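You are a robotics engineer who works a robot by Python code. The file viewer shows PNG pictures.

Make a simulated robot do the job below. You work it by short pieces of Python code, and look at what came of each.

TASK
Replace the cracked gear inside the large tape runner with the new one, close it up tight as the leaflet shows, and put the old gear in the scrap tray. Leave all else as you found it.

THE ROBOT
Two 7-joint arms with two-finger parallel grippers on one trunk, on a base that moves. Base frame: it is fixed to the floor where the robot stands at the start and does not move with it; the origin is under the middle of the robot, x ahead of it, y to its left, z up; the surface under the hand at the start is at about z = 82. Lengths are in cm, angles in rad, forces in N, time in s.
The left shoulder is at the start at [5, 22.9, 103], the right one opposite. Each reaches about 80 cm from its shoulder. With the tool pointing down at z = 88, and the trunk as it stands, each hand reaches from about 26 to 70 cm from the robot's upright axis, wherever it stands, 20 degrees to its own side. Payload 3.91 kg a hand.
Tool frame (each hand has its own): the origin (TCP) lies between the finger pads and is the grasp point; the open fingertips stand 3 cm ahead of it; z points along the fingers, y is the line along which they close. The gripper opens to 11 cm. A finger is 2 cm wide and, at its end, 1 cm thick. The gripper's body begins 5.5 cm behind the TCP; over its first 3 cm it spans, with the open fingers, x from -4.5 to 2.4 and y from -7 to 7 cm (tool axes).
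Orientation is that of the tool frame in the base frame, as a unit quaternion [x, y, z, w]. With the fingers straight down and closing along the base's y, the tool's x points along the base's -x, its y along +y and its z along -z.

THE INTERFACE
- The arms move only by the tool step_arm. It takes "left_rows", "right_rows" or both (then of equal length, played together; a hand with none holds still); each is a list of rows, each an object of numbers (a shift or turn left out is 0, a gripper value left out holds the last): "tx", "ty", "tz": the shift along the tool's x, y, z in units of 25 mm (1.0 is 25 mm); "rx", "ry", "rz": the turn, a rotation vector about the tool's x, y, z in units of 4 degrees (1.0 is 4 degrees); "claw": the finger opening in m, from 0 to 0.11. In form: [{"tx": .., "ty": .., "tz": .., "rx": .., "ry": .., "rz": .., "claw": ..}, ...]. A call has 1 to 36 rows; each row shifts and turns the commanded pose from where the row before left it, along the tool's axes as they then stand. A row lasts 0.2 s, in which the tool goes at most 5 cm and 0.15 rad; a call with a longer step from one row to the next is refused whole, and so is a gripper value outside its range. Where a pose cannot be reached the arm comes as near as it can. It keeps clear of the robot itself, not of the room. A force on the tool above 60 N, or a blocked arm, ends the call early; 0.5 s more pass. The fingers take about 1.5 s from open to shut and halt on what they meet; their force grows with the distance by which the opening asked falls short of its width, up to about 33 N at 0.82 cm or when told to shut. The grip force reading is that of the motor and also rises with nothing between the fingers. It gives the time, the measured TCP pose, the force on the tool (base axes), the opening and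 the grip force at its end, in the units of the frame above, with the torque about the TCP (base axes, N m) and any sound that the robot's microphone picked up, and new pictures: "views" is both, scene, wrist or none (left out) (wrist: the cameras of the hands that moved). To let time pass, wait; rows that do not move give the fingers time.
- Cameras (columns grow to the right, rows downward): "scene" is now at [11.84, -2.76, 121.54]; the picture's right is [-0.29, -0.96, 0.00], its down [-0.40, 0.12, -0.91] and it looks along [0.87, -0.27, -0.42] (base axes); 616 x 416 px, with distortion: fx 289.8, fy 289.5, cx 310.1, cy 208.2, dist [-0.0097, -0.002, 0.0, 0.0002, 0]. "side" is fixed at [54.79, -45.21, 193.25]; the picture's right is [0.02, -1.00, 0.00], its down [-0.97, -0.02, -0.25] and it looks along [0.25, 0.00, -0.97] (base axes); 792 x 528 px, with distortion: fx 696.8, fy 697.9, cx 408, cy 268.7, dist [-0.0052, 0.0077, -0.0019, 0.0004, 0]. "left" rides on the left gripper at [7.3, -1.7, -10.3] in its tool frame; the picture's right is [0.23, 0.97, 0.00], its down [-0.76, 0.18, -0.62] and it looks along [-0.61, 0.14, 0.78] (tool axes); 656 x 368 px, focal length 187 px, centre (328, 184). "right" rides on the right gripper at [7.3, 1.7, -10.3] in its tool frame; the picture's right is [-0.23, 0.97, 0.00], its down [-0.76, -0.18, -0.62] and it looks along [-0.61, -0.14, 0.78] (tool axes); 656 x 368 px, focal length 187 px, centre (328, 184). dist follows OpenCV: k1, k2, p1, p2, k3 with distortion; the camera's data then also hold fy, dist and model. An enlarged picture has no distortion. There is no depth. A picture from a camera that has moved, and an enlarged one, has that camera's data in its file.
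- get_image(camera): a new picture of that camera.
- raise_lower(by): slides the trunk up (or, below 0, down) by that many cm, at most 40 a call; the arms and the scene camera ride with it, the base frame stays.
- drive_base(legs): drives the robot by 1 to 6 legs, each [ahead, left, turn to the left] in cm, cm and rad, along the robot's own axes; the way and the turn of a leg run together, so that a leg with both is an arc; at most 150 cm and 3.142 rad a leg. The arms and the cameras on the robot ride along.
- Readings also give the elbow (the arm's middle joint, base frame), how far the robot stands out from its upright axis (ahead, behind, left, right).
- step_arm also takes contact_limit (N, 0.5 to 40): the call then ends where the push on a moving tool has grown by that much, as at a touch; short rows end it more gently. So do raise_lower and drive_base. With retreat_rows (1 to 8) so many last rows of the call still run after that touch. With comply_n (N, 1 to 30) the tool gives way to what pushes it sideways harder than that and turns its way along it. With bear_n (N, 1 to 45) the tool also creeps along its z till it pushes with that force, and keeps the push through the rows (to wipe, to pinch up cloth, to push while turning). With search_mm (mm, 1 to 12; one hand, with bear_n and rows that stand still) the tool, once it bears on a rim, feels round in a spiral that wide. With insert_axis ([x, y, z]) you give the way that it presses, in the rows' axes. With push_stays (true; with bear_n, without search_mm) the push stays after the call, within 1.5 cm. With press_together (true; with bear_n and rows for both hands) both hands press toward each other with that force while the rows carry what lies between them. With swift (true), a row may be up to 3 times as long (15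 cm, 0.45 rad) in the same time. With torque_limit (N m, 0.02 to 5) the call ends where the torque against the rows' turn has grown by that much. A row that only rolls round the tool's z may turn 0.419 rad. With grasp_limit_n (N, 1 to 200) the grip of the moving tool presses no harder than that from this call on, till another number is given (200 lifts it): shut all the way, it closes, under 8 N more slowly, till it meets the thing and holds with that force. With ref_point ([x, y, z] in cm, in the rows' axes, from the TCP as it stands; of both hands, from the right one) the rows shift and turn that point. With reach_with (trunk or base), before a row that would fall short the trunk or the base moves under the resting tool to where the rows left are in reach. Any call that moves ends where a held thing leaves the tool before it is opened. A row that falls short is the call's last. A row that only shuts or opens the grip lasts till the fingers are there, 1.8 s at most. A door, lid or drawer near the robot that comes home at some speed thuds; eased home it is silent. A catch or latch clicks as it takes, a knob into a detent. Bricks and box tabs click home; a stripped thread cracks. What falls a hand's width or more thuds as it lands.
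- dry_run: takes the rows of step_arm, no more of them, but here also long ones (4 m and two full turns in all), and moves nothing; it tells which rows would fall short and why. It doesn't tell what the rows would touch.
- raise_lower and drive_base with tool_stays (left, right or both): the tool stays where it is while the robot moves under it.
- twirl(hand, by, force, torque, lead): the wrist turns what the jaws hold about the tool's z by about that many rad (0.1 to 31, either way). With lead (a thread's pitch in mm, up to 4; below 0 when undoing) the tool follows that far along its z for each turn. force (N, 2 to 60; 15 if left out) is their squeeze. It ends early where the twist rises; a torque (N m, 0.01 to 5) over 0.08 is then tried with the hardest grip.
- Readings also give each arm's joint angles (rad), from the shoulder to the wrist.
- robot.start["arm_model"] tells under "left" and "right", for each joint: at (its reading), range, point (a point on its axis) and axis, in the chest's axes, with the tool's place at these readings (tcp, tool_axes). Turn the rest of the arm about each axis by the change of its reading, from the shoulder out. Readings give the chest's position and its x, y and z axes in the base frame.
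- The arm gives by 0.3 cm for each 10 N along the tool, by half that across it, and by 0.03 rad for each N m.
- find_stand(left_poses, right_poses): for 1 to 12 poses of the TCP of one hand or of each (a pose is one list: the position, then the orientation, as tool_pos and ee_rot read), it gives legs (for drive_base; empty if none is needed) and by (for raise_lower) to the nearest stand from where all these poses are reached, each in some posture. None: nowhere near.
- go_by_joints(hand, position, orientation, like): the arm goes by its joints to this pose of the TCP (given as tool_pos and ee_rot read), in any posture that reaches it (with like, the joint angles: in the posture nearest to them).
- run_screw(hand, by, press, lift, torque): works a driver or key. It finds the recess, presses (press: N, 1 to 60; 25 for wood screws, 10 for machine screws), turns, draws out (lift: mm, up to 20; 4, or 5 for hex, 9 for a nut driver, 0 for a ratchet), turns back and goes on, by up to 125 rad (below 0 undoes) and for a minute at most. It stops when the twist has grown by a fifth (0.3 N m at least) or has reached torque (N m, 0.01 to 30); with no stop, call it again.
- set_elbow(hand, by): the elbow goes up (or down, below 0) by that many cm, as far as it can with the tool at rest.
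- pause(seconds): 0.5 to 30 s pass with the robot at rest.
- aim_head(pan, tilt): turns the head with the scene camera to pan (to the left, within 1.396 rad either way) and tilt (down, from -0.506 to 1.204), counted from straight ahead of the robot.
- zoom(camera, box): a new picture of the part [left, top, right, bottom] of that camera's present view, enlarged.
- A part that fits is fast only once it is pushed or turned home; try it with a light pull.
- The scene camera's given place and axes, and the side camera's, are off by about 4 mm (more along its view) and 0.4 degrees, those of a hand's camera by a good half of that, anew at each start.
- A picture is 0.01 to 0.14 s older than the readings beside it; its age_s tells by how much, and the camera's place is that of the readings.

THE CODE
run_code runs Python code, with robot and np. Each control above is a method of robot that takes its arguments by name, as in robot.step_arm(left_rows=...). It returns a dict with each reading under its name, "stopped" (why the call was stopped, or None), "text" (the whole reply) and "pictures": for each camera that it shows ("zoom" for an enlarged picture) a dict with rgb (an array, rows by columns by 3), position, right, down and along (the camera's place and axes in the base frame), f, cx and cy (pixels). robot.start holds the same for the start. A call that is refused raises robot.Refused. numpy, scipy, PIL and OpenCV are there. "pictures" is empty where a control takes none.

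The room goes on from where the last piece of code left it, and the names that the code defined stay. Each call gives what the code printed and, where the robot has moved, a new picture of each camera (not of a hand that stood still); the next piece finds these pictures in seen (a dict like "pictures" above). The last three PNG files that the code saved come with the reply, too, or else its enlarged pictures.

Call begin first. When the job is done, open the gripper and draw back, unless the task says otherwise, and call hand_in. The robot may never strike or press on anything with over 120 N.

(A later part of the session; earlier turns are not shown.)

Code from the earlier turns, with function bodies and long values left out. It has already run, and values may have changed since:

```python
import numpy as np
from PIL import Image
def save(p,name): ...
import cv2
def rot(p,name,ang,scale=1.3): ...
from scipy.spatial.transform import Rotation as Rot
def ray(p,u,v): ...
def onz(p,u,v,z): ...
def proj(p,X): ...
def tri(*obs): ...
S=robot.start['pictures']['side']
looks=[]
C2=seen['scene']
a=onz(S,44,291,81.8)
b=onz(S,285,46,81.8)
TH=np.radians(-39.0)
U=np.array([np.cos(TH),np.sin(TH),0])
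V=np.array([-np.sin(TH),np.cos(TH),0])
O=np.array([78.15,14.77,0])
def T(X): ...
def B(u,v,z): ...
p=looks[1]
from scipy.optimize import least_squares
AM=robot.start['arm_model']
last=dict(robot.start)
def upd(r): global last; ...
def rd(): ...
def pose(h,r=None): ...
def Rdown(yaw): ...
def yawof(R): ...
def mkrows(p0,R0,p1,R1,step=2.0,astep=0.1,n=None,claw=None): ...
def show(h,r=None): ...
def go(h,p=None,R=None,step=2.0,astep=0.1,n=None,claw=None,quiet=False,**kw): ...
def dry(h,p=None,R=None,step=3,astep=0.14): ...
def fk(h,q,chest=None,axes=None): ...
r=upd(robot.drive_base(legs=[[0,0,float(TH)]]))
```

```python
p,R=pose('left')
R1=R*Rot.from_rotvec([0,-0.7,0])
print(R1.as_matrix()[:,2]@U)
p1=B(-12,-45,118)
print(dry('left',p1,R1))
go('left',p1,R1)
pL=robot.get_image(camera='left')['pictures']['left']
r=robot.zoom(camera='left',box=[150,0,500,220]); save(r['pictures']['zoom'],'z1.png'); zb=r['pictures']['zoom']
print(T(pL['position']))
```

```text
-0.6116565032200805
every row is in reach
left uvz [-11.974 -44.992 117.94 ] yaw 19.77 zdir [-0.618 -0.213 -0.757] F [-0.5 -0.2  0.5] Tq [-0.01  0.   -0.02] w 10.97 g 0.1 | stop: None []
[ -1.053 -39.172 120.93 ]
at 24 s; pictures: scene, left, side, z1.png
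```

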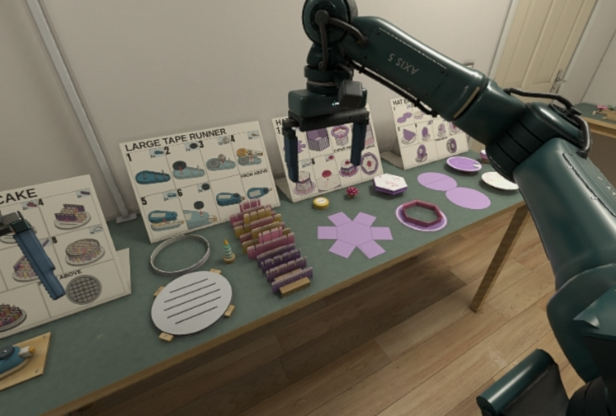

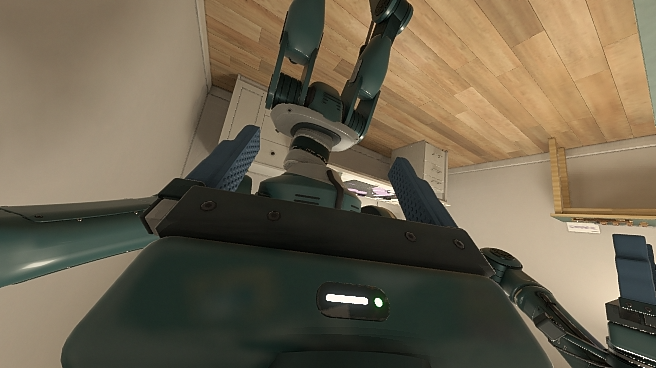

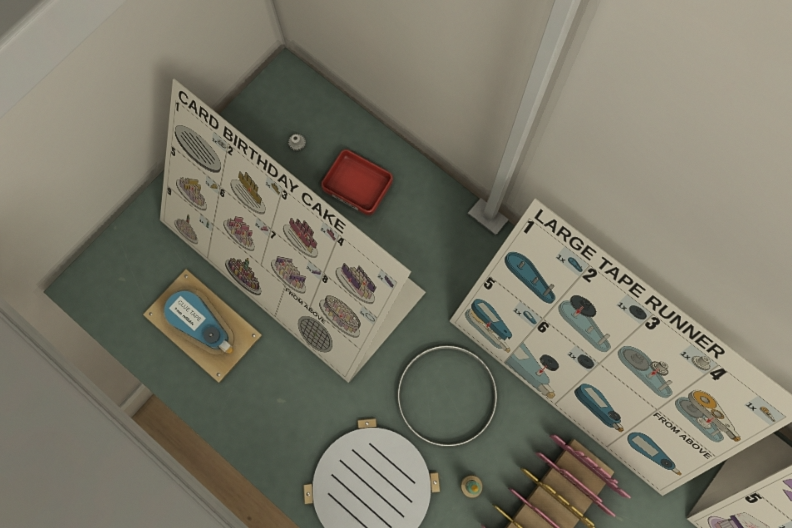

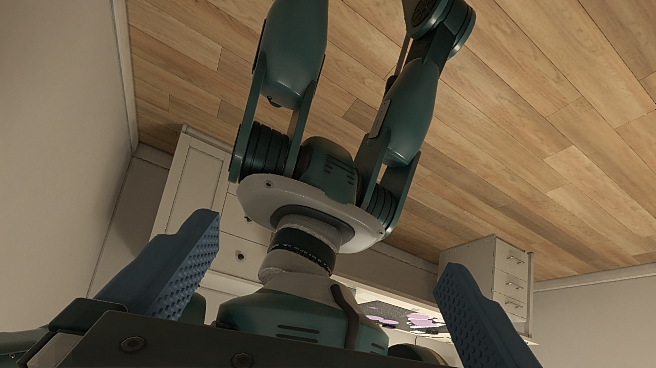

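```python
R1=Rdown(15)*Rot.from_rotvec([0,-0.7,0])
p1=B(-17,-50,98)
print(dry('left',p1,R1))
go('left',p1,R1)
pL2=robot.get_image(camera='left')['pictures']['left']
r=robot.zoom(camera='left',box=[150,0,500,220]); save(r['pictures']['zoom'],'z1.png'); zb2=r['pictures']['zoom']
print(T(pL2['position']),last['chest position'])
```

```text
every row is in reach
left uvz [-16.907 -50.119  98.   ] yaw 14.74 zdir [-0.617 -0.173 -0.768] F [ 0.  -0.4  0.2] Tq [ 0.03 -0.01  0.01] w 10.97 g 0.0 | stop: None []
[ -5.574 -45.188 101.14 ] [0.02, -0.02, 122.33]
at 27 s; pictures: scene, left, side, z1.png
```

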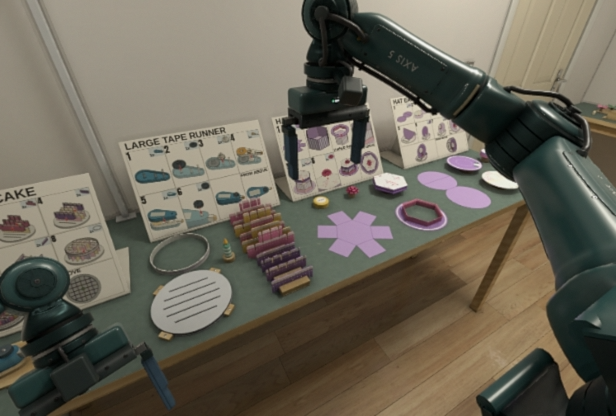

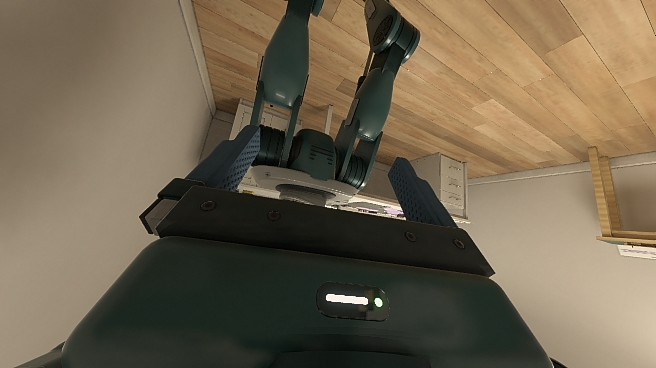

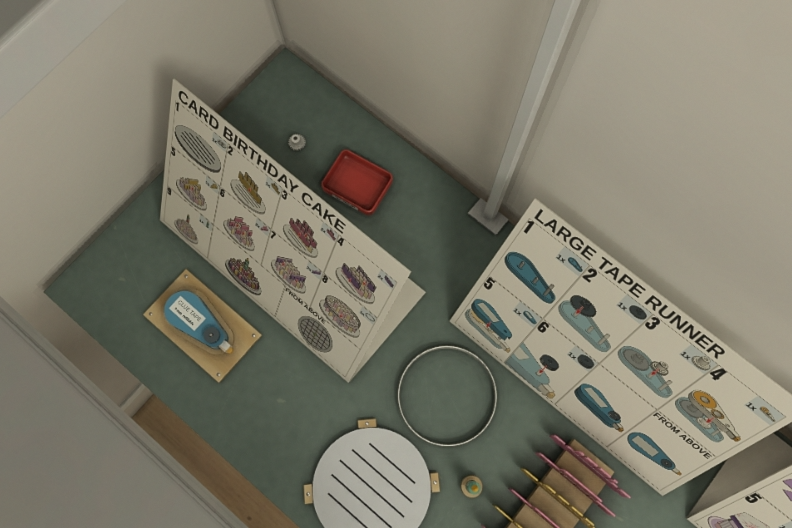

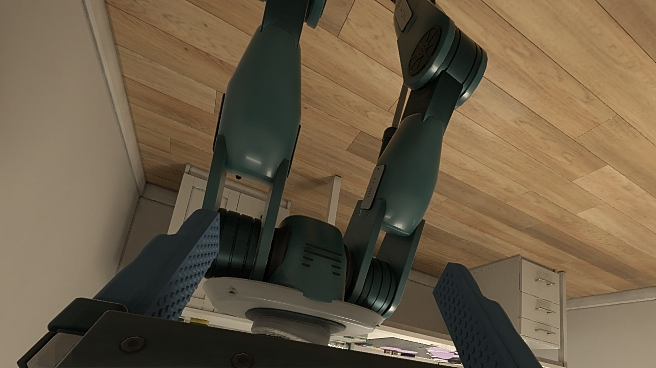

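```python
R0=T([0,0,0]); R0[2]=0
for n,a,b in [('boltL',(268,184),(232,290)),('boltR',(380,232),(375,326)),('vent',(343,180),(322,262)),('platefront',(325,192),(322,303)),('kneeR',(430,8),(425,52))]:
    X,e=tri((zb,*a),(zb2,*b)); print(n,T(X)-R0,e)
for by in []: pass
def ik_all(h,p,R,chest,axes,ntry=30,seed=0):
    rg=np.array(AM[h]['range']); rs=np.random.RandomState(seed); out=[]
    Rm=R.as_matrix()
    def f(q):
        pts,Rt=fk(h,q,chest,axes); return np.r_[pts[-1]-p,20*Rot.from_matrix(Rm.T@Rt).as_rotvec()]
    for i in range(ntry):
        q0=rg[:,0]+(rg[:,1]-rg[:,0])*rs.uniform(.05,.95,7)
        s=least_squares(f,q0,bounds=(rg[:,0],rg[:,1]),max_nfev=60)
        if s.cost<1e-3: out.append(s.x)
    return out
print(robot.find_stand(left_poses=[list(B(46,-14,85.5))+list(Rdown(0).as_quat()),list(B(46,-14,115))+list(Rdown(0).as_quat())])['text'])
```

```text
boltL [ 0.142 11.449 91.356] [0.053, 0.053]
boltR [  1.354 -12.058  92.104] [0.086, 0.086]
vent [-1.044 -2.456 83.082] [0.709, 0.709]
platefront [ 5.604  1.349 91.466] [1.497, 1.497]
kneeR [  9.058 -11.474  43.367] [0.359, 0.359]
legs: [[30.0, 30.0, 0.0], [0.0, 0.0, -1.047]]
by: -10.0
at 27 s; pictures: scene, side
```

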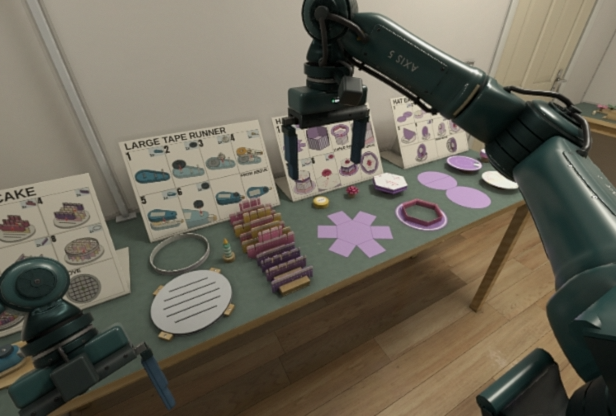

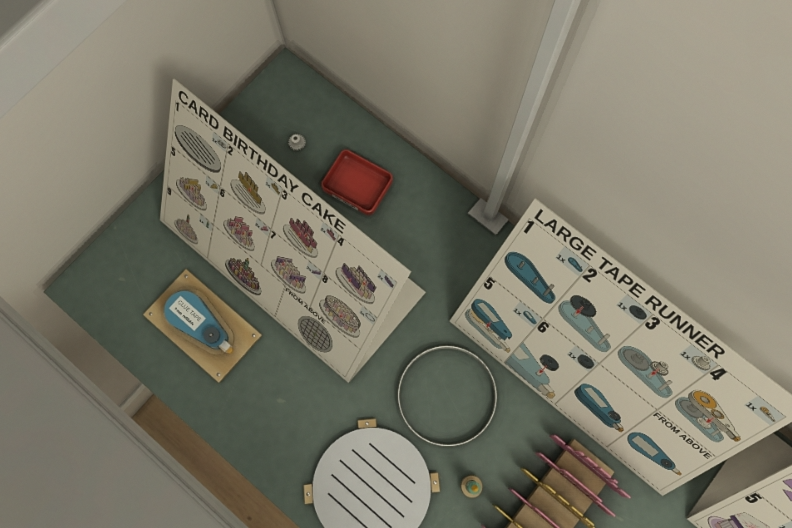

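```python
def standframe(u,v,hd,z):
    a=TH+np.radians(hd); ax=np.array([[np.cos(a),np.sin(a),0],[-np.sin(a),np.cos(a),0],[0,0,1]])
    return B(u,v,z),ax
def TT(P): P=np.atleast_2d(P)-O; return np.c_[P@U,P@V,P[:,2]]
def d_leaf(P):
    # distance of bench-frame points to the two panels of the cake leaflet
    out=[]
    for (a,b) in [((21,82),(35.9,108.8)),((39.95,82),(35.9,108.8))]:
        a=np.array(a,float);b=np.array(b,float);q=P[:,[0,2]]
        t=np.clip((q-a)@(b-a)/((b-a)@(b-a)),0,1); d=np.linalg.norm(q-a-t[:,None]*(b-a),axis=1)
        dv=np.maximum(0,np.maximum(P[:,1]+5.8,-47.9-P[:,1])); out.append(np.hypot(d,dv))
    return np.minimum(*out)
def clear(h,q,chest,axes):
    pts,Rt=fk(h,q,chest,axes); P=TT(pts)
    d=(P[4]-P[5]);d/=np.linalg.norm(d)
    fore=P[5]+np.linspace(0,30,31)[:,None]*d
    d2=P[2]-P[1];d2/=np.linalg.norm(d2)
    up=P[1]+np.linspace(0,31,16)[:,None]*d2
    allp=np.vstack([fore,up,P[3:4]])
    return dict(fore=round(float(d_leaf(fore).min()),1),up=round(float(d_leaf(up).min()),1),wall=round(float(0.3-allp[:,1].max()),1),elbow=P[3].round(1))
def Rtilt(yaw,tilt):  # wrist leans to +u by tilt (deg)
    return Rot.from_rotvec(V*np.radians(tilt))*Rdown(yaw)
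print(Rtilt(0,10).as_matrix()[:,2]@U)
rg=np.array(AM['left']['range'])
import time
t0=time.time()
for (u,v,hd) in [(-14,-42,0),(-19,-38,-30),(-21,-34,-45),(-22,-30,-60),(-22,-38,-60),(-21,-28,-80)]:
    ch,ax=standframe(u,v,hd,127.5)
    sols=ik_all('left',B(46,-14,85.8),Rtilt(0,5),ch,ax,ntry=25)
    sols.sort(key=lambda q:-clear('left',q,ch,ax)['fore'])
    print((u,v,hd),len(sols),round(time.time()-t0))
    for q in sols[:3]: print('   ',q,clear('left',q,ch,ax))
```

```text
-0.1736481776669303
(-14, -42, 0) 0 9
(-19, -38, -30) 10 14
    [ 1.474  0.953 -2.41   0.944  2.209 -0.912 -2.864] {'fore': 5.2, 'up': 20.2, 'wall': 7.8, 'elbow': array([ 25.3,  -8.9, 124.2])}
    [ 1.062  1.054 -1.573  0.945 -1.472  1.144  0.382] {'fore': 2.6, 'up': 18.1, 'wall': 4.1, 'elbow': array([ 22.7,  -5.6, 119.2])}
    [ 1.026  1.053 -1.505  0.944  1.633 -1.163 -2.758] {'fore': 2.3, 'up': 18.0, 'wall': 4.0, 'elbow': array([ 22.5,  -5.5, 118.8])}
(-21, -34, -45) 10 22
    [ 1.575  0.625  2.558  1.074  0.869  0.819 -0.579] {'fore': 7.0, 'up': 19.9, 'wall': 14.3, 'elbow': array([ 29.5, -25.2, 125.9])}
    [ 1.169  1.336 -1.923  1.073 -1.208  0.961  0.398] {'fore': 4.9, 'up': 19.4, 'wall': 4.8, 'elbow': array([ 25.4,  -6. , 123.3])}
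    [ 0.191  1.211 -0.46   1.073  1.404 -1.267 -2.71 ] {'fore': 1.2, 'up': 17.5, 'wall': 2.3, 'elbow': array([ 21.8,  -3.9, 116.3])}
(-22, -30, -60) 15 28
    [-0.326  1.601 -0.672  1.156  2.204 -0.794 -2.823] {'fore': 6.6, 'up': 21.4, 'wall': 7.6, 'elbow': array([ 27.9,  -8.6, 126.7])}
    [-0.078  1.595 -0.905  1.156  2.184 -0.802 -2.815] {'fore': 6.5, 'up': 21.3, 'wall': 7.4, 'elbow': array([ 27.8,  -8.4, 126.6])}
    [ 2.951  1.544  2.343  1.157  2.192 -0.799 -2.818] {'fore': 6.5, 'up': 21.3, 'wall': 7.5, 'elbow': array([ 27.8,  -8.5, 126.6])}
(-22, -38, -60) 13 35
    [ 1.52   1.077  2.566  1.023  0.88   0.848 -0.75 ] {'fore': 7.4, 'up': 18.5, 'wall': 14.3, 'elbow': array([ 31.2, -28.8, 125.1])}
    [-1.02   1.711 -0.43   1.022 -0.228  0.717 -0.212] {'fore': 7.2, 'up': 22.2, 'wall': 14.3, 'elbow': array([ 29. , -18.9, 127.8])}
    [-0.857  1.672 -0.511  1.021  2.785 -0.73   2.996] {'fore': 7.0, 'up': 22.1, 'wall': 14.3, 'elbow': array([ 28.5, -17.8, 127.6])}
(-21, -28, -80) 8 45
    [ 2.134  1.427  2.137  1.187  0.716  0.698 -0.718] {'fore': 8.6, 'up': 21.2, 'wall': 14.3, 'elbow': array([ 33.4, -26.5, 128.1])}
    [-0.038  1.69  -1.778  1.186 -2.753 -0.631  2.602] {'fore': 8.6, 'up': 22.6, 'wall': 14.3, 'elbow': array([ 32.9, -23.2, 129.2])}
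    [-0.299  1.687 -1.566  1.187  0.474  0.644 -0.589] {'fore': 8.6, 'up': 22.3, 'wall': 14.3, 'elbow': array([ 33.1, -24. , 129. ])}
at 27 s; pictures: none, as the robot has not moved
```

```python
go('left',B(-14,-48,120),Rdown(15))
r=upd(robot.raise_lower(by=float(last['trunk travel left (down, up)'][1])-0.2))
def base_state():
    c=T(last['chest position']); a=np.array(last['chest axes'][0]); hd=np.degrees(np.arctan2(a[1],a[0])-TH)
    return c,hd
def drive_to(u,v,hd=None,**kw):
    c,h0=base_state(); a=np.radians(h0); d=np.array([u-c[0],v-c[1]])
    legs=[]
    if np.linalg.norm(d)>0.3: legs.append([float(d[0]*np.cos(a)+d[1]*np.sin(a)),float(-d[0]*np.sin(a)+d[1]*np.cos(a)),0.])
    if hd is not None and abs(hd-h0)>0.3: legs.append([0.,0.,float(np.radians(hd-h0))])
    r=upd(robot.drive_base(legs=legs,**kw)); print('base',*base_state(),r['stopped'],r['stands out']); return r
drive_to(-59,-61,-70)
ch,ax=last['chest position'],last['chest axes']
c,hd=base_state()
tgt=B(c[0]+68,c[1]+23,120)
def ik(h,p,R,q0,ch=None,ax=None,w=0.02):
    ch=last['chest position'] if ch is None else ch; ax=last['chest axes'] if ax is None else ax
    rg=np.array(AM[h]['range']); Rm=R.as_matrix(); q0=np.clip(np.array(q0,float),rg[:,0]+1e-3,rg[:,1]-1e-3)
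    def f(q):
        pts,Rt=fk(h,q,ch,ax); return np.r_[pts[-1]-p,20*Rot.from_matrix(Rm.T@Rt).as_rotvec(),w*(q-q0)]
    s=least_squares(f,q0,bounds=(rg[:,0],rg[:,1])); return s.x,np.linalg.norm(s.fun[:6])
q=[0,2.2,-1.6,1.3,0,1.3,0]
for z in (120,110,100,92,86):
    q,e=ik('left',B(c[0]+68,c[1]+23,z),Rtilt(0,4),q); 
    if z==120: qtop=q.copy()
    ch2,ax2=standframe(-22,-37,-70,c[2])
    print(z,q,round(e,3),clear('left',q,ch2,ax2))
```

```text
left uvz [-14.007 -48.028 120.09 ] yaw 14.65 zdir [-0.004  0.003 -1.   ] F [-0.5  1.  -0.4] Tq [-0.03  0.    0.01] w 10.97 g 0.1 | stop: None []
base [-59.01  -61.051 127.97 ] -70.4333604063895 None [52.9, 29.5, 46.6, 51.5]
120 [ 0.132  2.417 -1.637  1.273 -0.122  1.206 -0.341] 0.0 {'fore': 32.2, 'up': 39.1, 'wall': 13.8, 'elbow': array([ 20.9, -23.5, 149.7])}
110 [ 0.156  2.257 -1.677  1.343 -0.123  0.975 -0.334] 0.0 {'fore': 23.1, 'up': 37.5, 'wall': 13.8, 'elbow': array([ 23.9, -22.4, 145.8])}
100 [ 0.196  2.038 -1.741  1.296 -0.1    0.799 -0.345] 0.0 {'fore': 15.1, 'up': 33.5, 'wall': 13.8, 'elbow': array([ 27.1, -21.6, 139.9])}
92 [ 0.235  1.827 -1.827  1.171 -0.022  0.712 -0.389] 0.0 {'fore': 10.5, 'up': 27.7, 'wall': 13.8, 'elbow': array([ 29.2, -21.7, 133.7])}
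86 [ 0.221  1.638 -1.895  1.014  0.122  0.692 -0.463] 0.0 {'fore': 7.4, 'up': 22.0, 'wall': 13.8, 'elbow': array([ 30.2, -22.6, 128. ])}
at 35 s; pictures: scene, right, left, side
```

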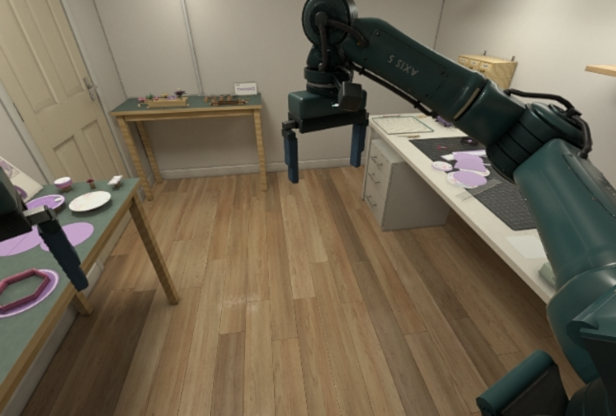

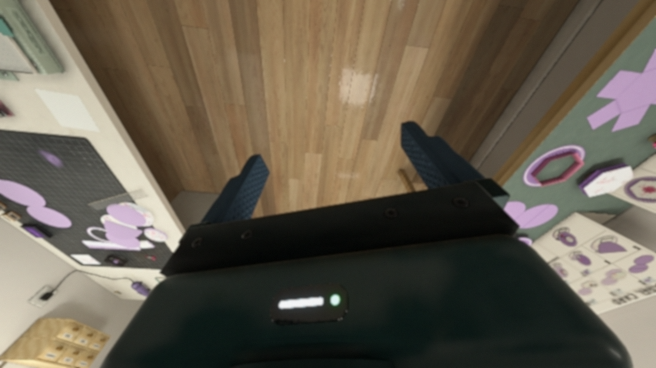

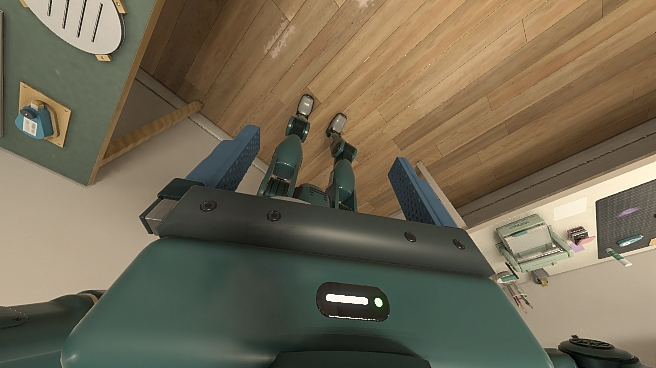

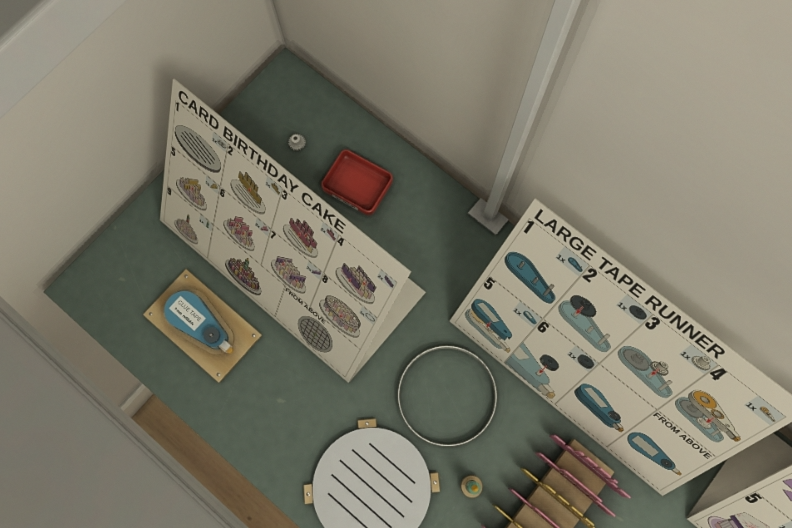

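```python
r=robot.zoom(camera='scene',box=[115,60,275,130]); save(r['pictures']['zoom'],'z1.png')
try:
    r=upd(robot.go_by_joints(hand='left',position=[float(x) for x in tgt],orientation=[float(x) for x in Rtilt(0,4).as_quat()],like=[float(x) for x in qtop]))
    show('left'); print(last['left_joint angles'],T(last['left_elbow']),last['chest position'])
except robot.Refused as e: print('refused',e)
r=robot.aim_head(pan=1.39,tilt=0.45)
```

```text
left uvz [  8.915 -38.023 119.96 ] yaw -0.04 zdir [-0.071  0.003 -0.997] F [ 0.2 -0.5 -0.2] Tq [0.02 0.03 0.  ] w 10.97 g 0.0 | stop: None []
[0.161, 2.424, -1.625, 1.283, -0.164, 1.204, -0.316] [-16.097 -47.353 149.52 ] [-6.11, 4.46, 127.96]
at 44 s; pictures: scene, left, side, z1.png
```

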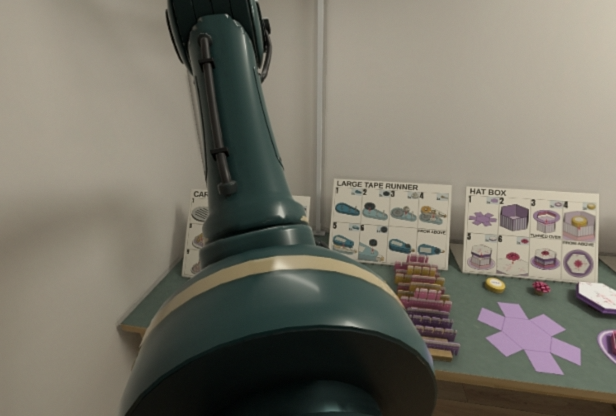

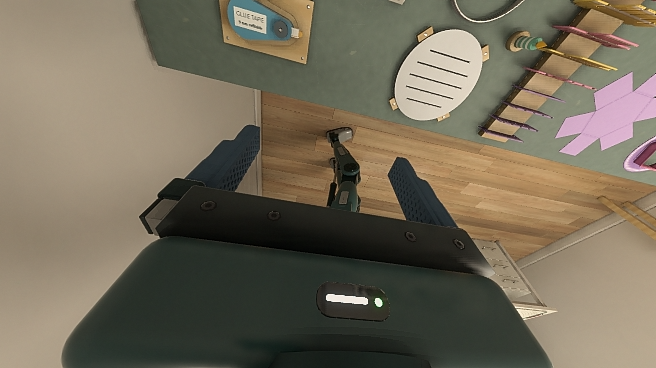

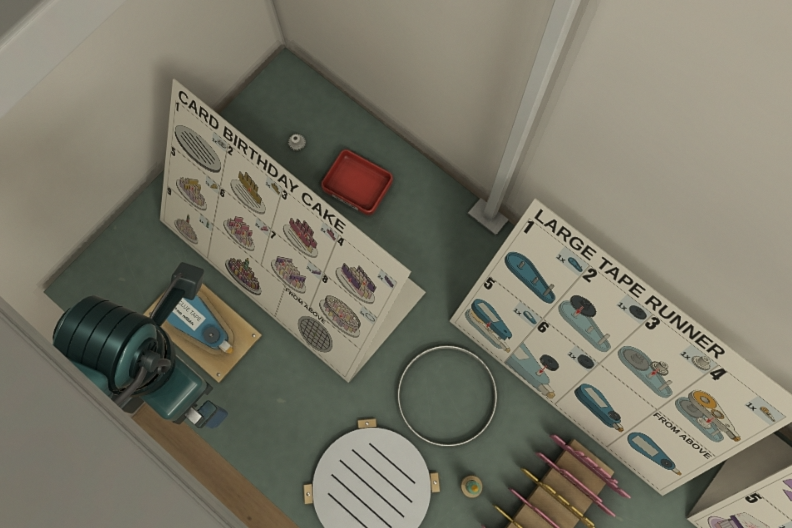

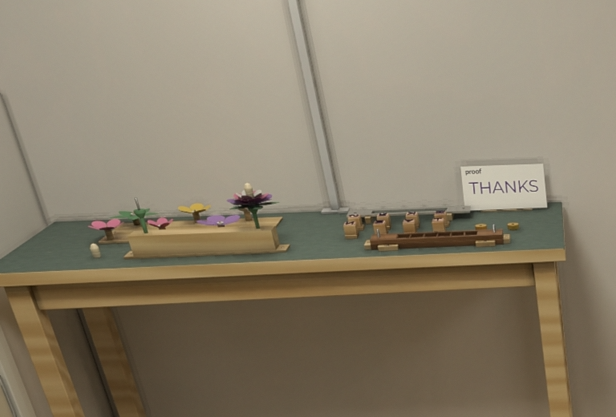

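```python
p0,_=pose('left')
go('left',p0-6*U,Rtilt(0,40))
pS=robot.get_image(camera='left')['pictures']['left']; 
r=robot.zoom(camera='left',box=[200,20,480,220]); zS=r['pictures']['zoom']; save(zS,'z1.png')
go('left',p0,Rtilt(0,4))
def virt():
    c,hd=base_state(); ch2,ax2=standframe(-22,-37,hd,c[2]); return clear('left',last['left_joint angles'],ch2,ax2)
for z in (112,104,98,93,89):
    p=p0.copy();p[2]=z
    go('left',p,Rtilt(0,4),contact_limit=8,quiet=True); print(z,T(pose('left')[0]),last['left_joint angles'],virt(),last['chest position'][2])
```

```text
left uvz [  2.862 -37.984 119.99 ] yaw -0.25 zdir [-0.64  -0.002 -0.769] F [-0.2 -0.8  0.9] Tq [0.   0.   0.01] w 10.97 g 0.1 | stop: None []
left uvz [  9.018 -37.991 119.88 ] yaw -0.04 zdir [-0.07   0.001 -0.998] F [-0.  -0.1  0.2] Tq [-0.02  0.01 -0.01] w 10.97 g 0.1 | stop: None []
112 [  8.922 -38.031 112.08 ] [0.183, 2.304, -1.662, 1.353, -0.169, 1.014, -0.305] {'fore': 24.8, 'up': 38.1, 'wall': 14.4, 'elbow': array([ 23. , -22.4, 146.9])} 127.98
104 [  8.801 -38.025 103.93 ] [0.218, 2.142, -1.717, 1.342, -0.164, 0.859, -0.298] {'fore': 18.1, 'up': 35.6, 'wall': 14.3, 'elbow': array([ 25.6, -21.6, 142.7])} 127.98
98 [  8.947 -38.062  98.02 ] [0.257, 1.995, -1.775, 1.279, -0.143, 0.773, -0.318] {'fore': 13.9, 'up': 32.4, 'wall': 14.3, 'elbow': array([ 27.6, -21.3, 138.5])} 127.98
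93 [  8.914 -38.037  92.99 ] [0.295, 1.869, -1.845, 1.213, -0.096, 0.703, -0.347] {'fore': 10.9, 'up': 28.9, 'wall': 14.4, 'elbow': array([ 28.8, -21.4, 134.8])} 127.98
89 [  9.07  -37.975  88.92 ] [0.328, 1.738, -1.929, 1.098, -0.005, 0.698, -0.398] {'fore': 9.0, 'up': 24.9, 'wall': 14.3, 'elbow': array([ 29.8, -22. , 130.9])} 127.98
at 62 s; pictures: scene, left, side, z1.png
```

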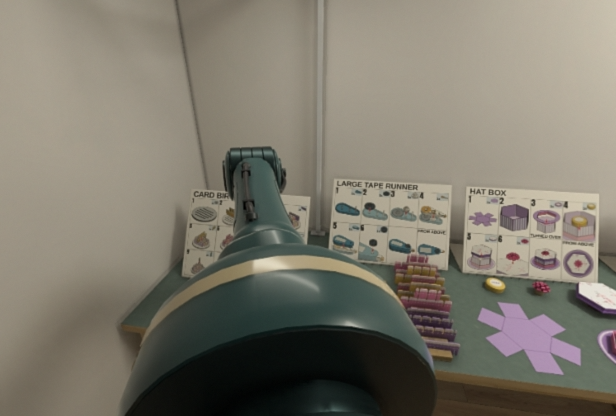

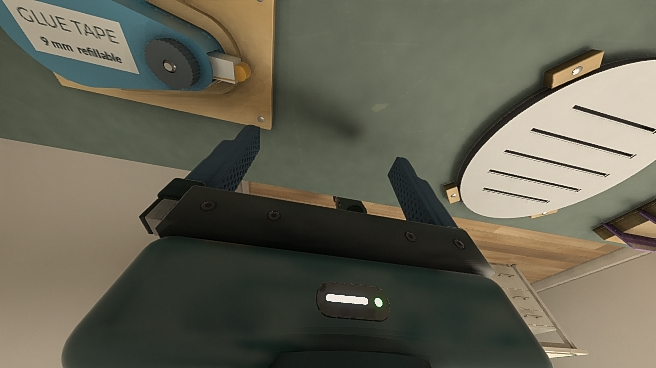

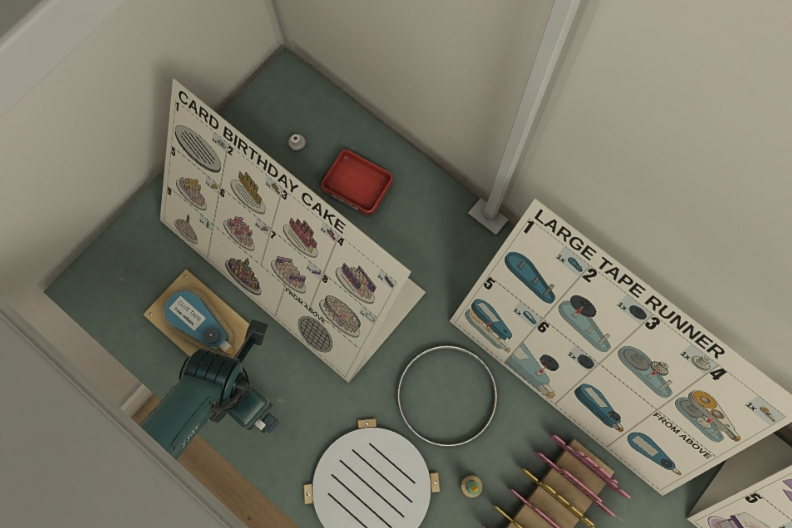

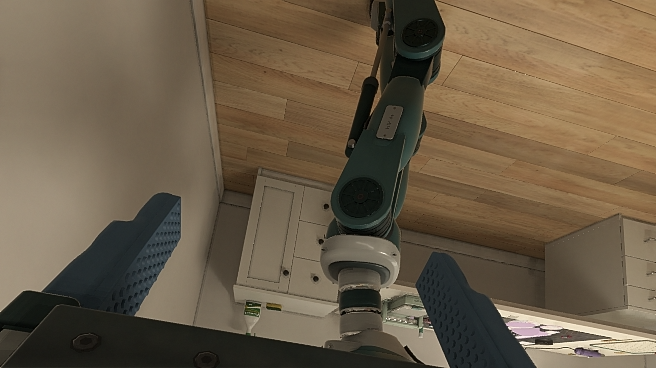

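```python
p=p0.copy();p[2]=118
go('left',p,Rtilt(0,4))
r=robot.zoom(camera='side',box=[246,110,346,176]); zg0=r['pictures']['zoom']; save(zg0,'z1.png'); print(r['text'])
r=robot.zoom(camera='side',box=[300,142,420,222]); zt0=r['pictures']['zoom']
drive_to(-59,-40)
drive_to(-30,-40,contact_limit=10)
show('left'); print(clear('left',last['left_joint angles'],last['chest position'],last['chest axes']))
```

```text
left uvz [  8.771 -37.972 118.23 ] yaw -0.04 zdir [-0.064  0.001 -0.998] F [ 0.2 -0.5  0.6] Tq [-0.01 -0.01 -0.02] w 10.97 g 0.0 | stop: None []
7.92 times; it has an f, cx and cy of its own
base [-58.626 -40.153 128.04 ] -70.48770846536158 None [52.9, 29.5, 82.1, 51.5]
base [-29.935 -39.862 128.02 ] -70.2375916847507 None [53.0, 29.5, 82.0, 51.5]
left uvz [ 37.787 -16.663 118.05 ] yaw 0.06 zdir [-0.064  0.001 -0.998] F [0.7 0.3 0.1] Tq [ 0.01 -0.    0.  ] w 10.97 g 0.1 | stop: None []
{'fore': 28.5, 'up': 45.3, 'wall': 17.1, 'elbow': array([ 12.9, -25.8, 149.4])}
at 74 s; pictures: scene, right, left, side, z1.png
```

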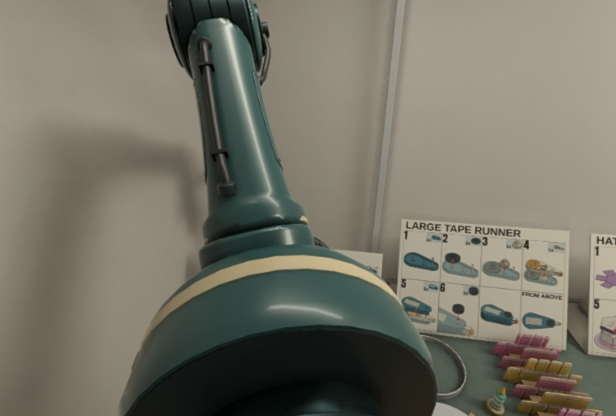

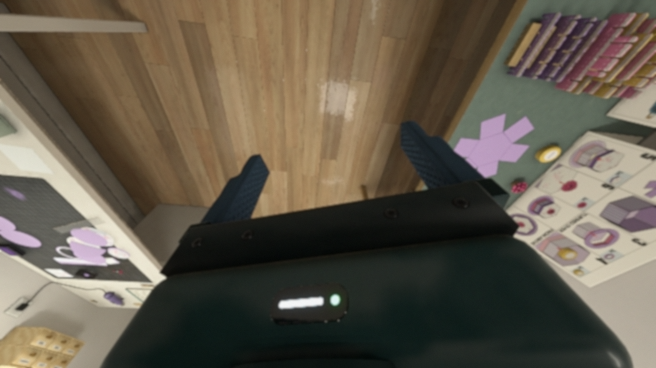

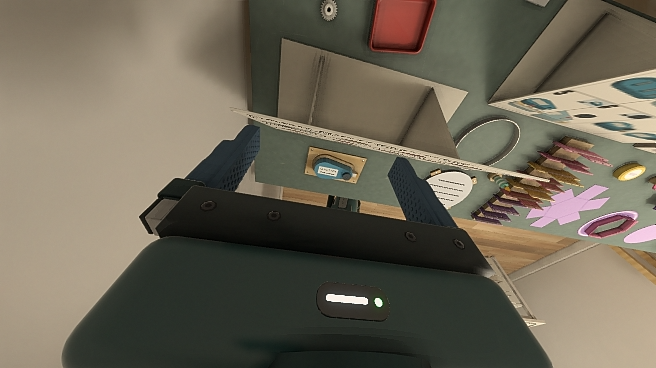

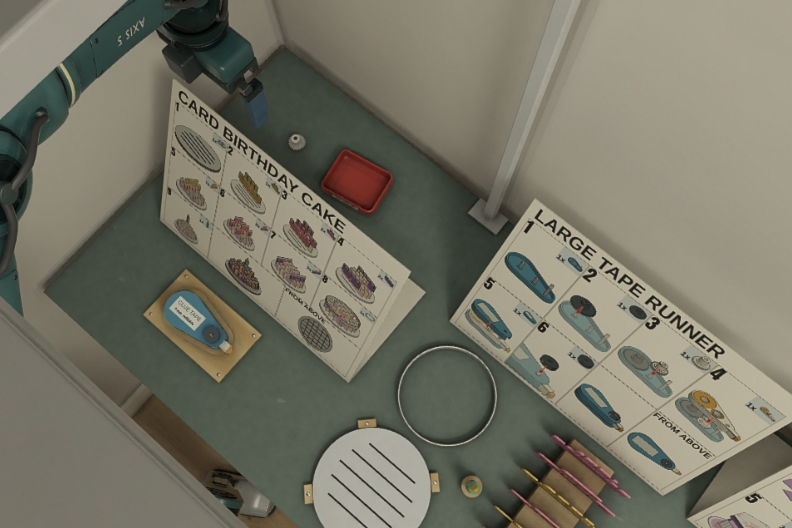

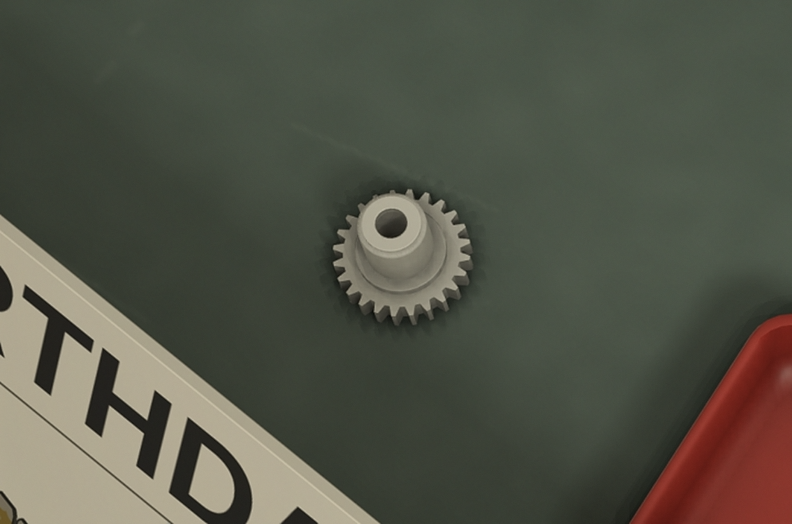

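```python
drive_to(-21.7,-38.5,contact_limit=10)
show('left')
go('left',B(45,-14,114),Rtilt(0,4))
print(clear('left',last['left_joint angles'],last['chest position'],last['chest axes']))
def zoomat(cam,X,half=None,name=None,mag=6):
    pf=robot.get_image(camera=cam)['pictures'][cam]
    H,W=pf['rgb'].shape[:2]; u,v=proj(pf,X); w=W/mag/2; h=H/mag/2
    u=float(np.clip(u,w,W-w)); v=float(np.clip(v,h,H-h))
    z=robot.zoom(camera=cam,box=[u-w,v-h,u+w,v+h])['pictures']['zoom']
    if name: save(z,name)
    return z
zg1=zoomat('left',B(46,-14,83),name='z1.png')
print(T(zg1['position']),zg1['f'],zg1['cx'],zg1['cy'],zg1['along'])
```

```text
base [-21.595 -38.371 128.05 ] -70.23218209282976 None [52.9, 29.5, 82.1, 51.4]
left uvz [ 45.965 -15.368 118.1  ] yaw 0.06 zdir [-0.064  0.001 -0.998] F [ 0.9 -0.4 -0.3] Tq [-0.05  0.03  0.01] w 10.97 g 0.1 | stop: None []
left uvz [ 45.063 -13.937 114.06 ] yaw 0.17 zdir [-0.073 -0.003 -0.997] F [ 0.4 -0.  -0.5] Tq [ 0.03 -0.02  0.  ] w 10.97 g 0.1 | stop: None []
{'fore': 26.3, 'up': 38.4, 'wall': 14.3, 'elbow': array([ 22. , -23.3, 147.9])}
[ 53.052 -12.139 123.74 ] 1124.3 301.3 901.5 [-0.606  0.305 -0.735]
at 77 s; pictures: scene, right, left, side, z1.png
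```

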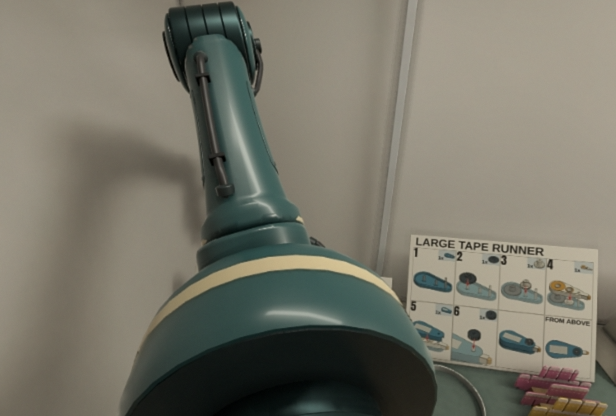

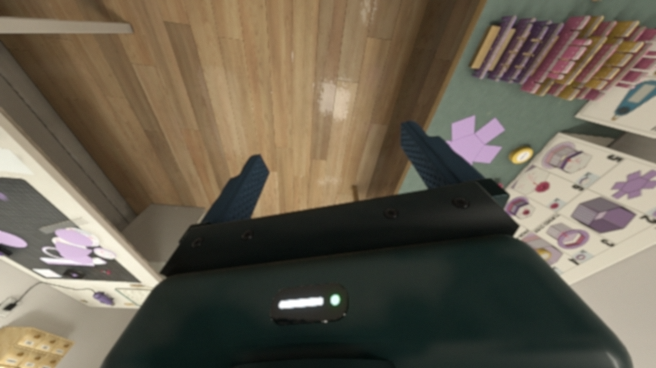

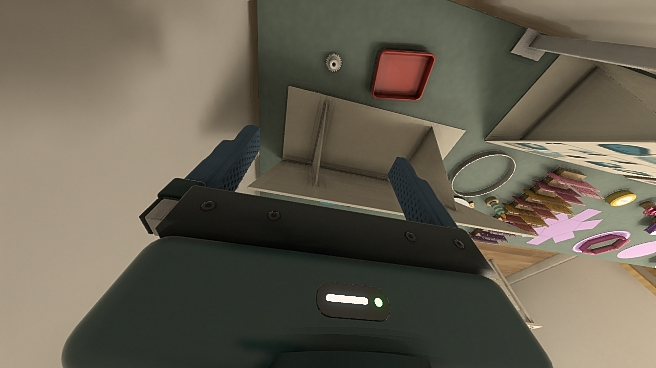

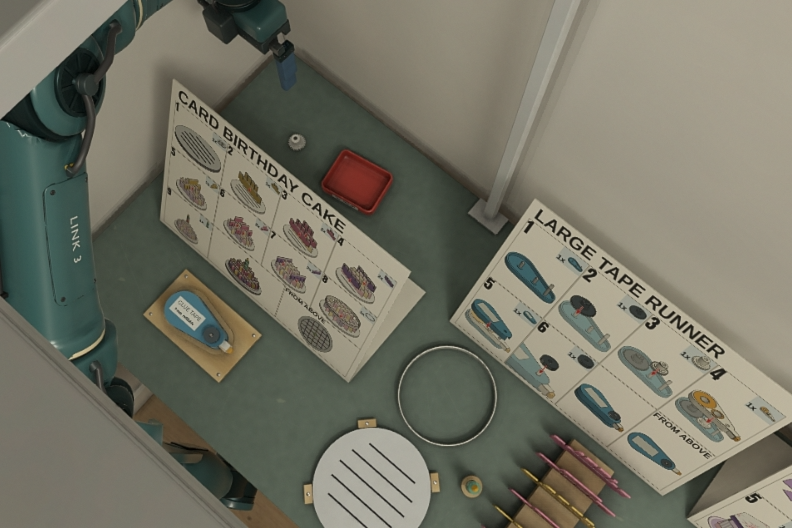

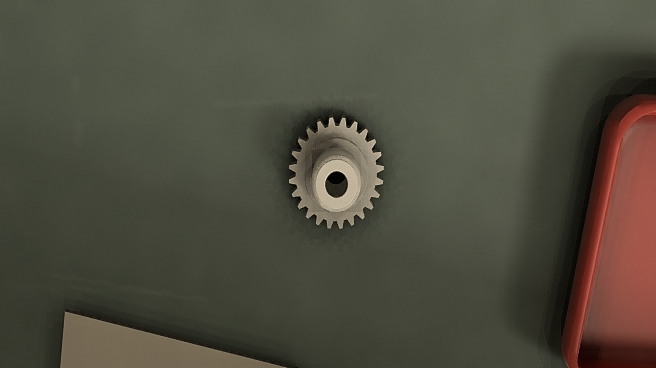

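```python
X,e=tri((zg0,391.5,223),(zg1,336.5,184)); print(T(X),e); G=T(X)
def cl(): return clear('left',last['left_joint angles'],last['chest position'],last['chest axes'])
go('left',B(46.3,-14,106),Rtilt(0,4),claw=0.045,contact_limit=6); print(cl())
go('left',B(46.3,-14,98),Rtilt(0,4),contact_limit=6); print(cl())
zg2=zoomat('left',X,name='z1.png')
go('left',B(46.3,-14,92),Rtilt(0,4),contact_limit=6); print(cl())
zg3=zoomat('left',X,name='z2.png')
```

```text
[ 46.117 -14.163  83.715] [0.088, 0.088]
left uvz [ 46.24  -14.039 106.   ] yaw 0.06 zdir [-0.066  0.    -0.998] F [0.4 0.1 0.3] Tq [ 0.01 -0.01 -0.01] w 4.5 g 0.0 | stop: None []
{'fore': 19.8, 'up': 36.0, 'wall': 14.4, 'elbow': array([ 25.1, -22.4, 143.3])}
left uvz [ 46.214 -13.944  97.83 ] yaw 0.06 zdir [-0.064  0.001 -0.998] F [-0.6 -0.1  0.1] Tq [ 0.04  0.   -0.01] w 4.5 g 0.0 | stop: None []
{'fore': 14.0, 'up': 31.9, 'wall': 14.3, 'elbow': array([ 27.7, -22. , 137.9])}
left uvz [ 46.433 -14.024  92.09 ] yaw 0.07 zdir [-0.078  0.004 -0.997] F [ 0.   0.1 -0.3] Tq [ 0.02 -0.01  0.01] w 4.5 g 0.1 | stop: None []
{'fore': 11.0, 'up': 27.3, 'wall': 14.5, 'elbow': array([ 29.3, -22.6, 133.2])}
at 87 s; pictures: scene, left, side, z1.png, z2.png
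```

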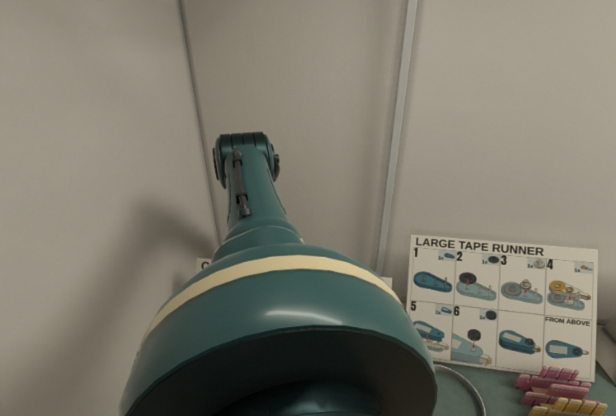

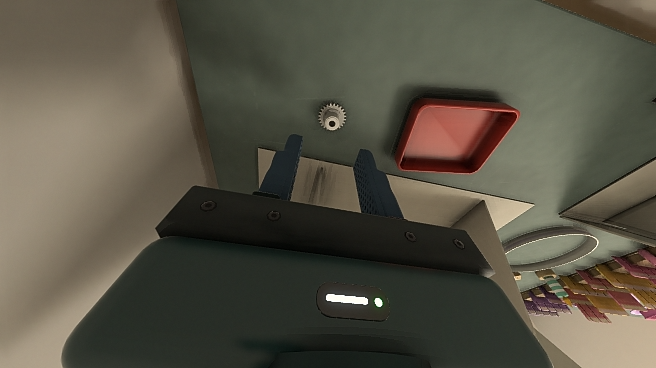

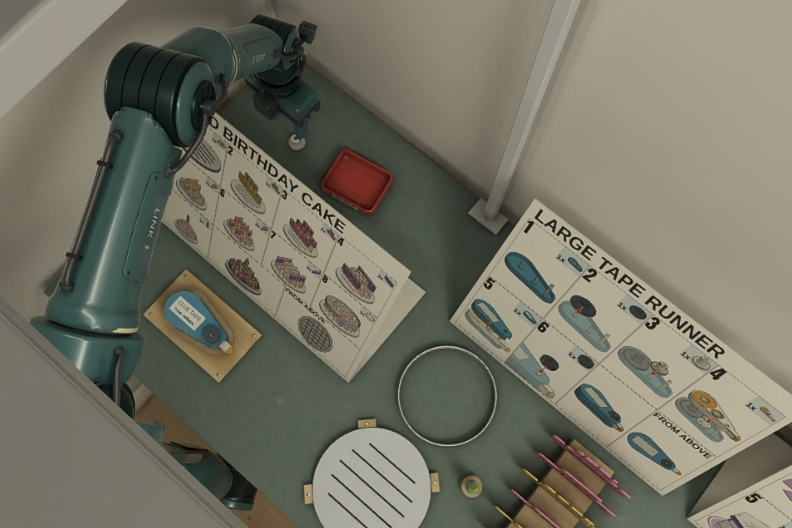

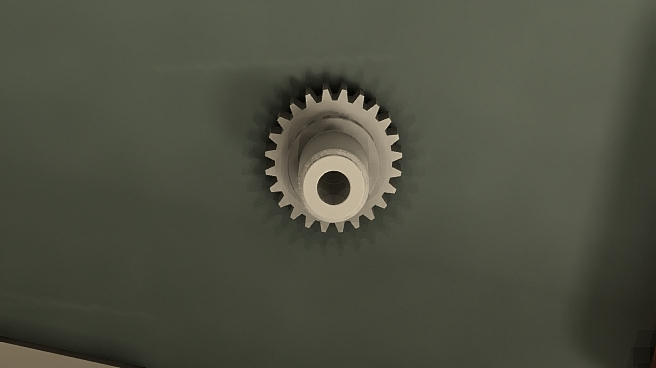

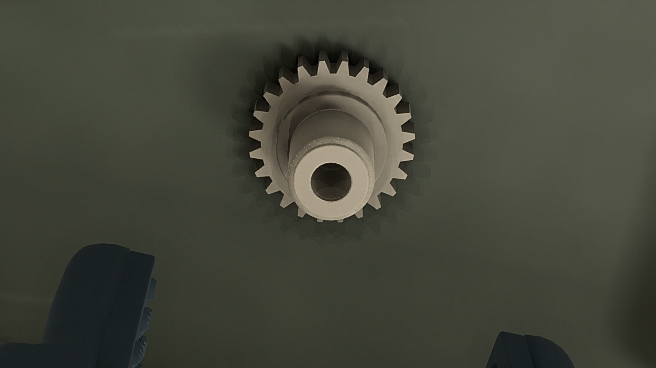

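```python
X,e=tri((zg1,336.5,184),(zg2,334,187.5),(zg3,331,182)); print(T(X),e)
X,e=tri((zg0,391.5,223),(zg1,336.5,184),(zg2,334,187.5),(zg3,331,182)); print(T(X),e)
G=T(X)
def projs(p,P):
    d=np.asarray(P,float)-np.array(p['position']); M=np.array([p['right'],p['down'],p['along']]).T
    c=np.linalg.solve(M,d.T).T
    return np.c_[p['cx']+p['f']*c[:,0]/c[:,2],p['cy']+p.get('fy',p['f'])*c[:,1]/c[:,2]]
def ortho(p,u,v,z,half=2.5,ppc=100,hv=None):
    # plan view at height z: up = +u, right = -v
    hv=half if hv is None else hv
    a=np.arange(-half,half,1/ppc)+.5/ppc; b=np.arange(-hv,hv,1/ppc)+.5/ppc
    vv,uu=np.meshgrid(v-b,u-a)
    P=O+uu.reshape(-1,1)*U+vv.reshape(-1,1)*V+np.array([0,0,z])
    m=projs(p,P).astype(np.float32).reshape(len(a),len(b),2)
    return cv2.remap(p['rgb'],m[...,0]+PXO,m[...,1]+PXO,cv2.INTER_CUBIC)
PXO=0.0
def circ(p,c,r,img=None,col=(255,0,0),s=1):
    t=np.linspace(0,2*np.pi,90); P=B(*c)+r*(np.cos(t)[:,None]*U+np.sin(t)[:,None]*V)
    m=(projs(p,P)+.5)*s-.5
    for q in m: cv2.circle(img,(int(round(q[0])),int(round(q[1]))),0,col,-1)
    return img
def big(p,s=2): return cv2.resize(p['rgb'],None,fx=s,fy=s,interpolation=cv2.INTER_CUBIC)
out=[]
for p in (zg3,zg0):
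    c=proj(p,X); im=big(p,3)
    for dz,rr in [(0,.3),(0,.62),(-1.15,.95),(-1.35,1.55),(-1.75,1.55)]:
        circ(p,(G[0],G[1],G[2]+dz),rr,im,s=3)
    x,y=(c*3).astype(int); out.append(im[y-400:y+350,x-330:x+330])
Image.fromarray(np.hstack(out)).save('z1.png')
```

```text
[ 46.183 -14.231  83.845] [0.03, 0.083, 0.054]
[ 46.123 -14.21   83.752] [0.121, 0.068, 0.092, 0.053]
at 87 s; pictures: z1.png
```

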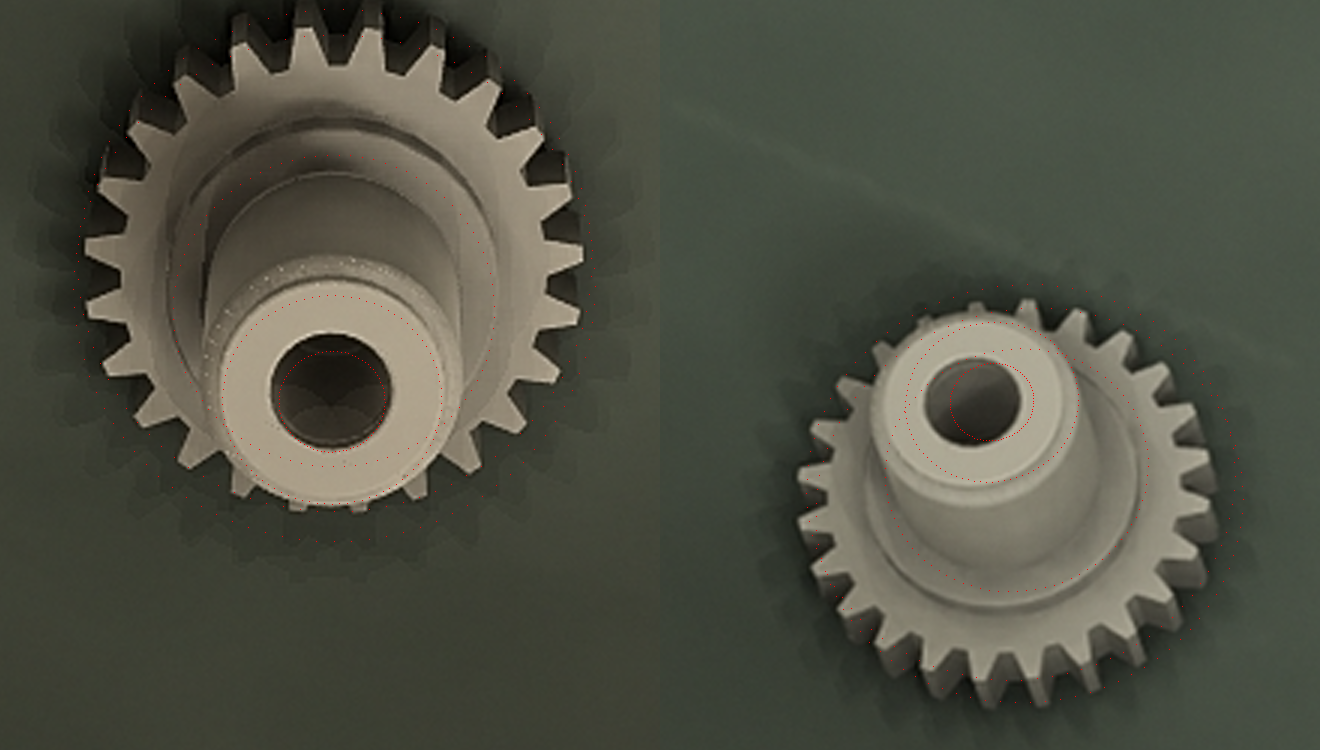

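```python
def fine(h,p,R,tol=0.06,tries=3,**kw):
    for i in range(tries):
        p0,R0=pose(h)
        if np.linalg.norm(p-p0)<tol and (R0.inv()*R).magnitude()<0.004: break
        r=go(h,p,R,quiet=True,**kw)
        if r['stopped']: break
    show(h)
go('left',B(46.15,-14.22,88.5),Rdown(0),contact_limit=5,claw=0.035); print(cl())
go('left',B(46.15,-14.22,85.9),Rdown(0),step=0.5,contact_limit=4); print(cl())
zg4=zoomat('left',B(46.15,-14.2,83.3),name='z1.png',mag=5)
zoomat('side',B(46.15,-14.2,83.3),name='z2.png');
```

```text
left uvz [ 46.097 -14.18   88.41 ] yaw -0.15 zdir [ 0.003 -0.001 -1.   ] F [-0.2  0.1 -0.5] Tq [ 0.04 -0.05  0.  ] w 3.54 g 0.0 | stop: None []
{'fore': 8.0, 'up': 25.2, 'wall': 14.5, 'elbow': array([ 29.7, -22.7, 131.2])}
left uvz [ 46.116 -14.204  85.93 ] yaw -0.15 zdir [ 0.002  0.001 -1.   ] F [-0.  -0.8  0.2] Tq [-0.03 -0.05 -0.04] w 3.54 g 0.1 | stop: None []
{'fore': 6.9, 'up': 22.6, 'wall': 14.5, 'elbow': array([ 30.2, -23.5, 128.7])}
at 90 s; pictures: scene, left, side, z1.png, z2.png
```

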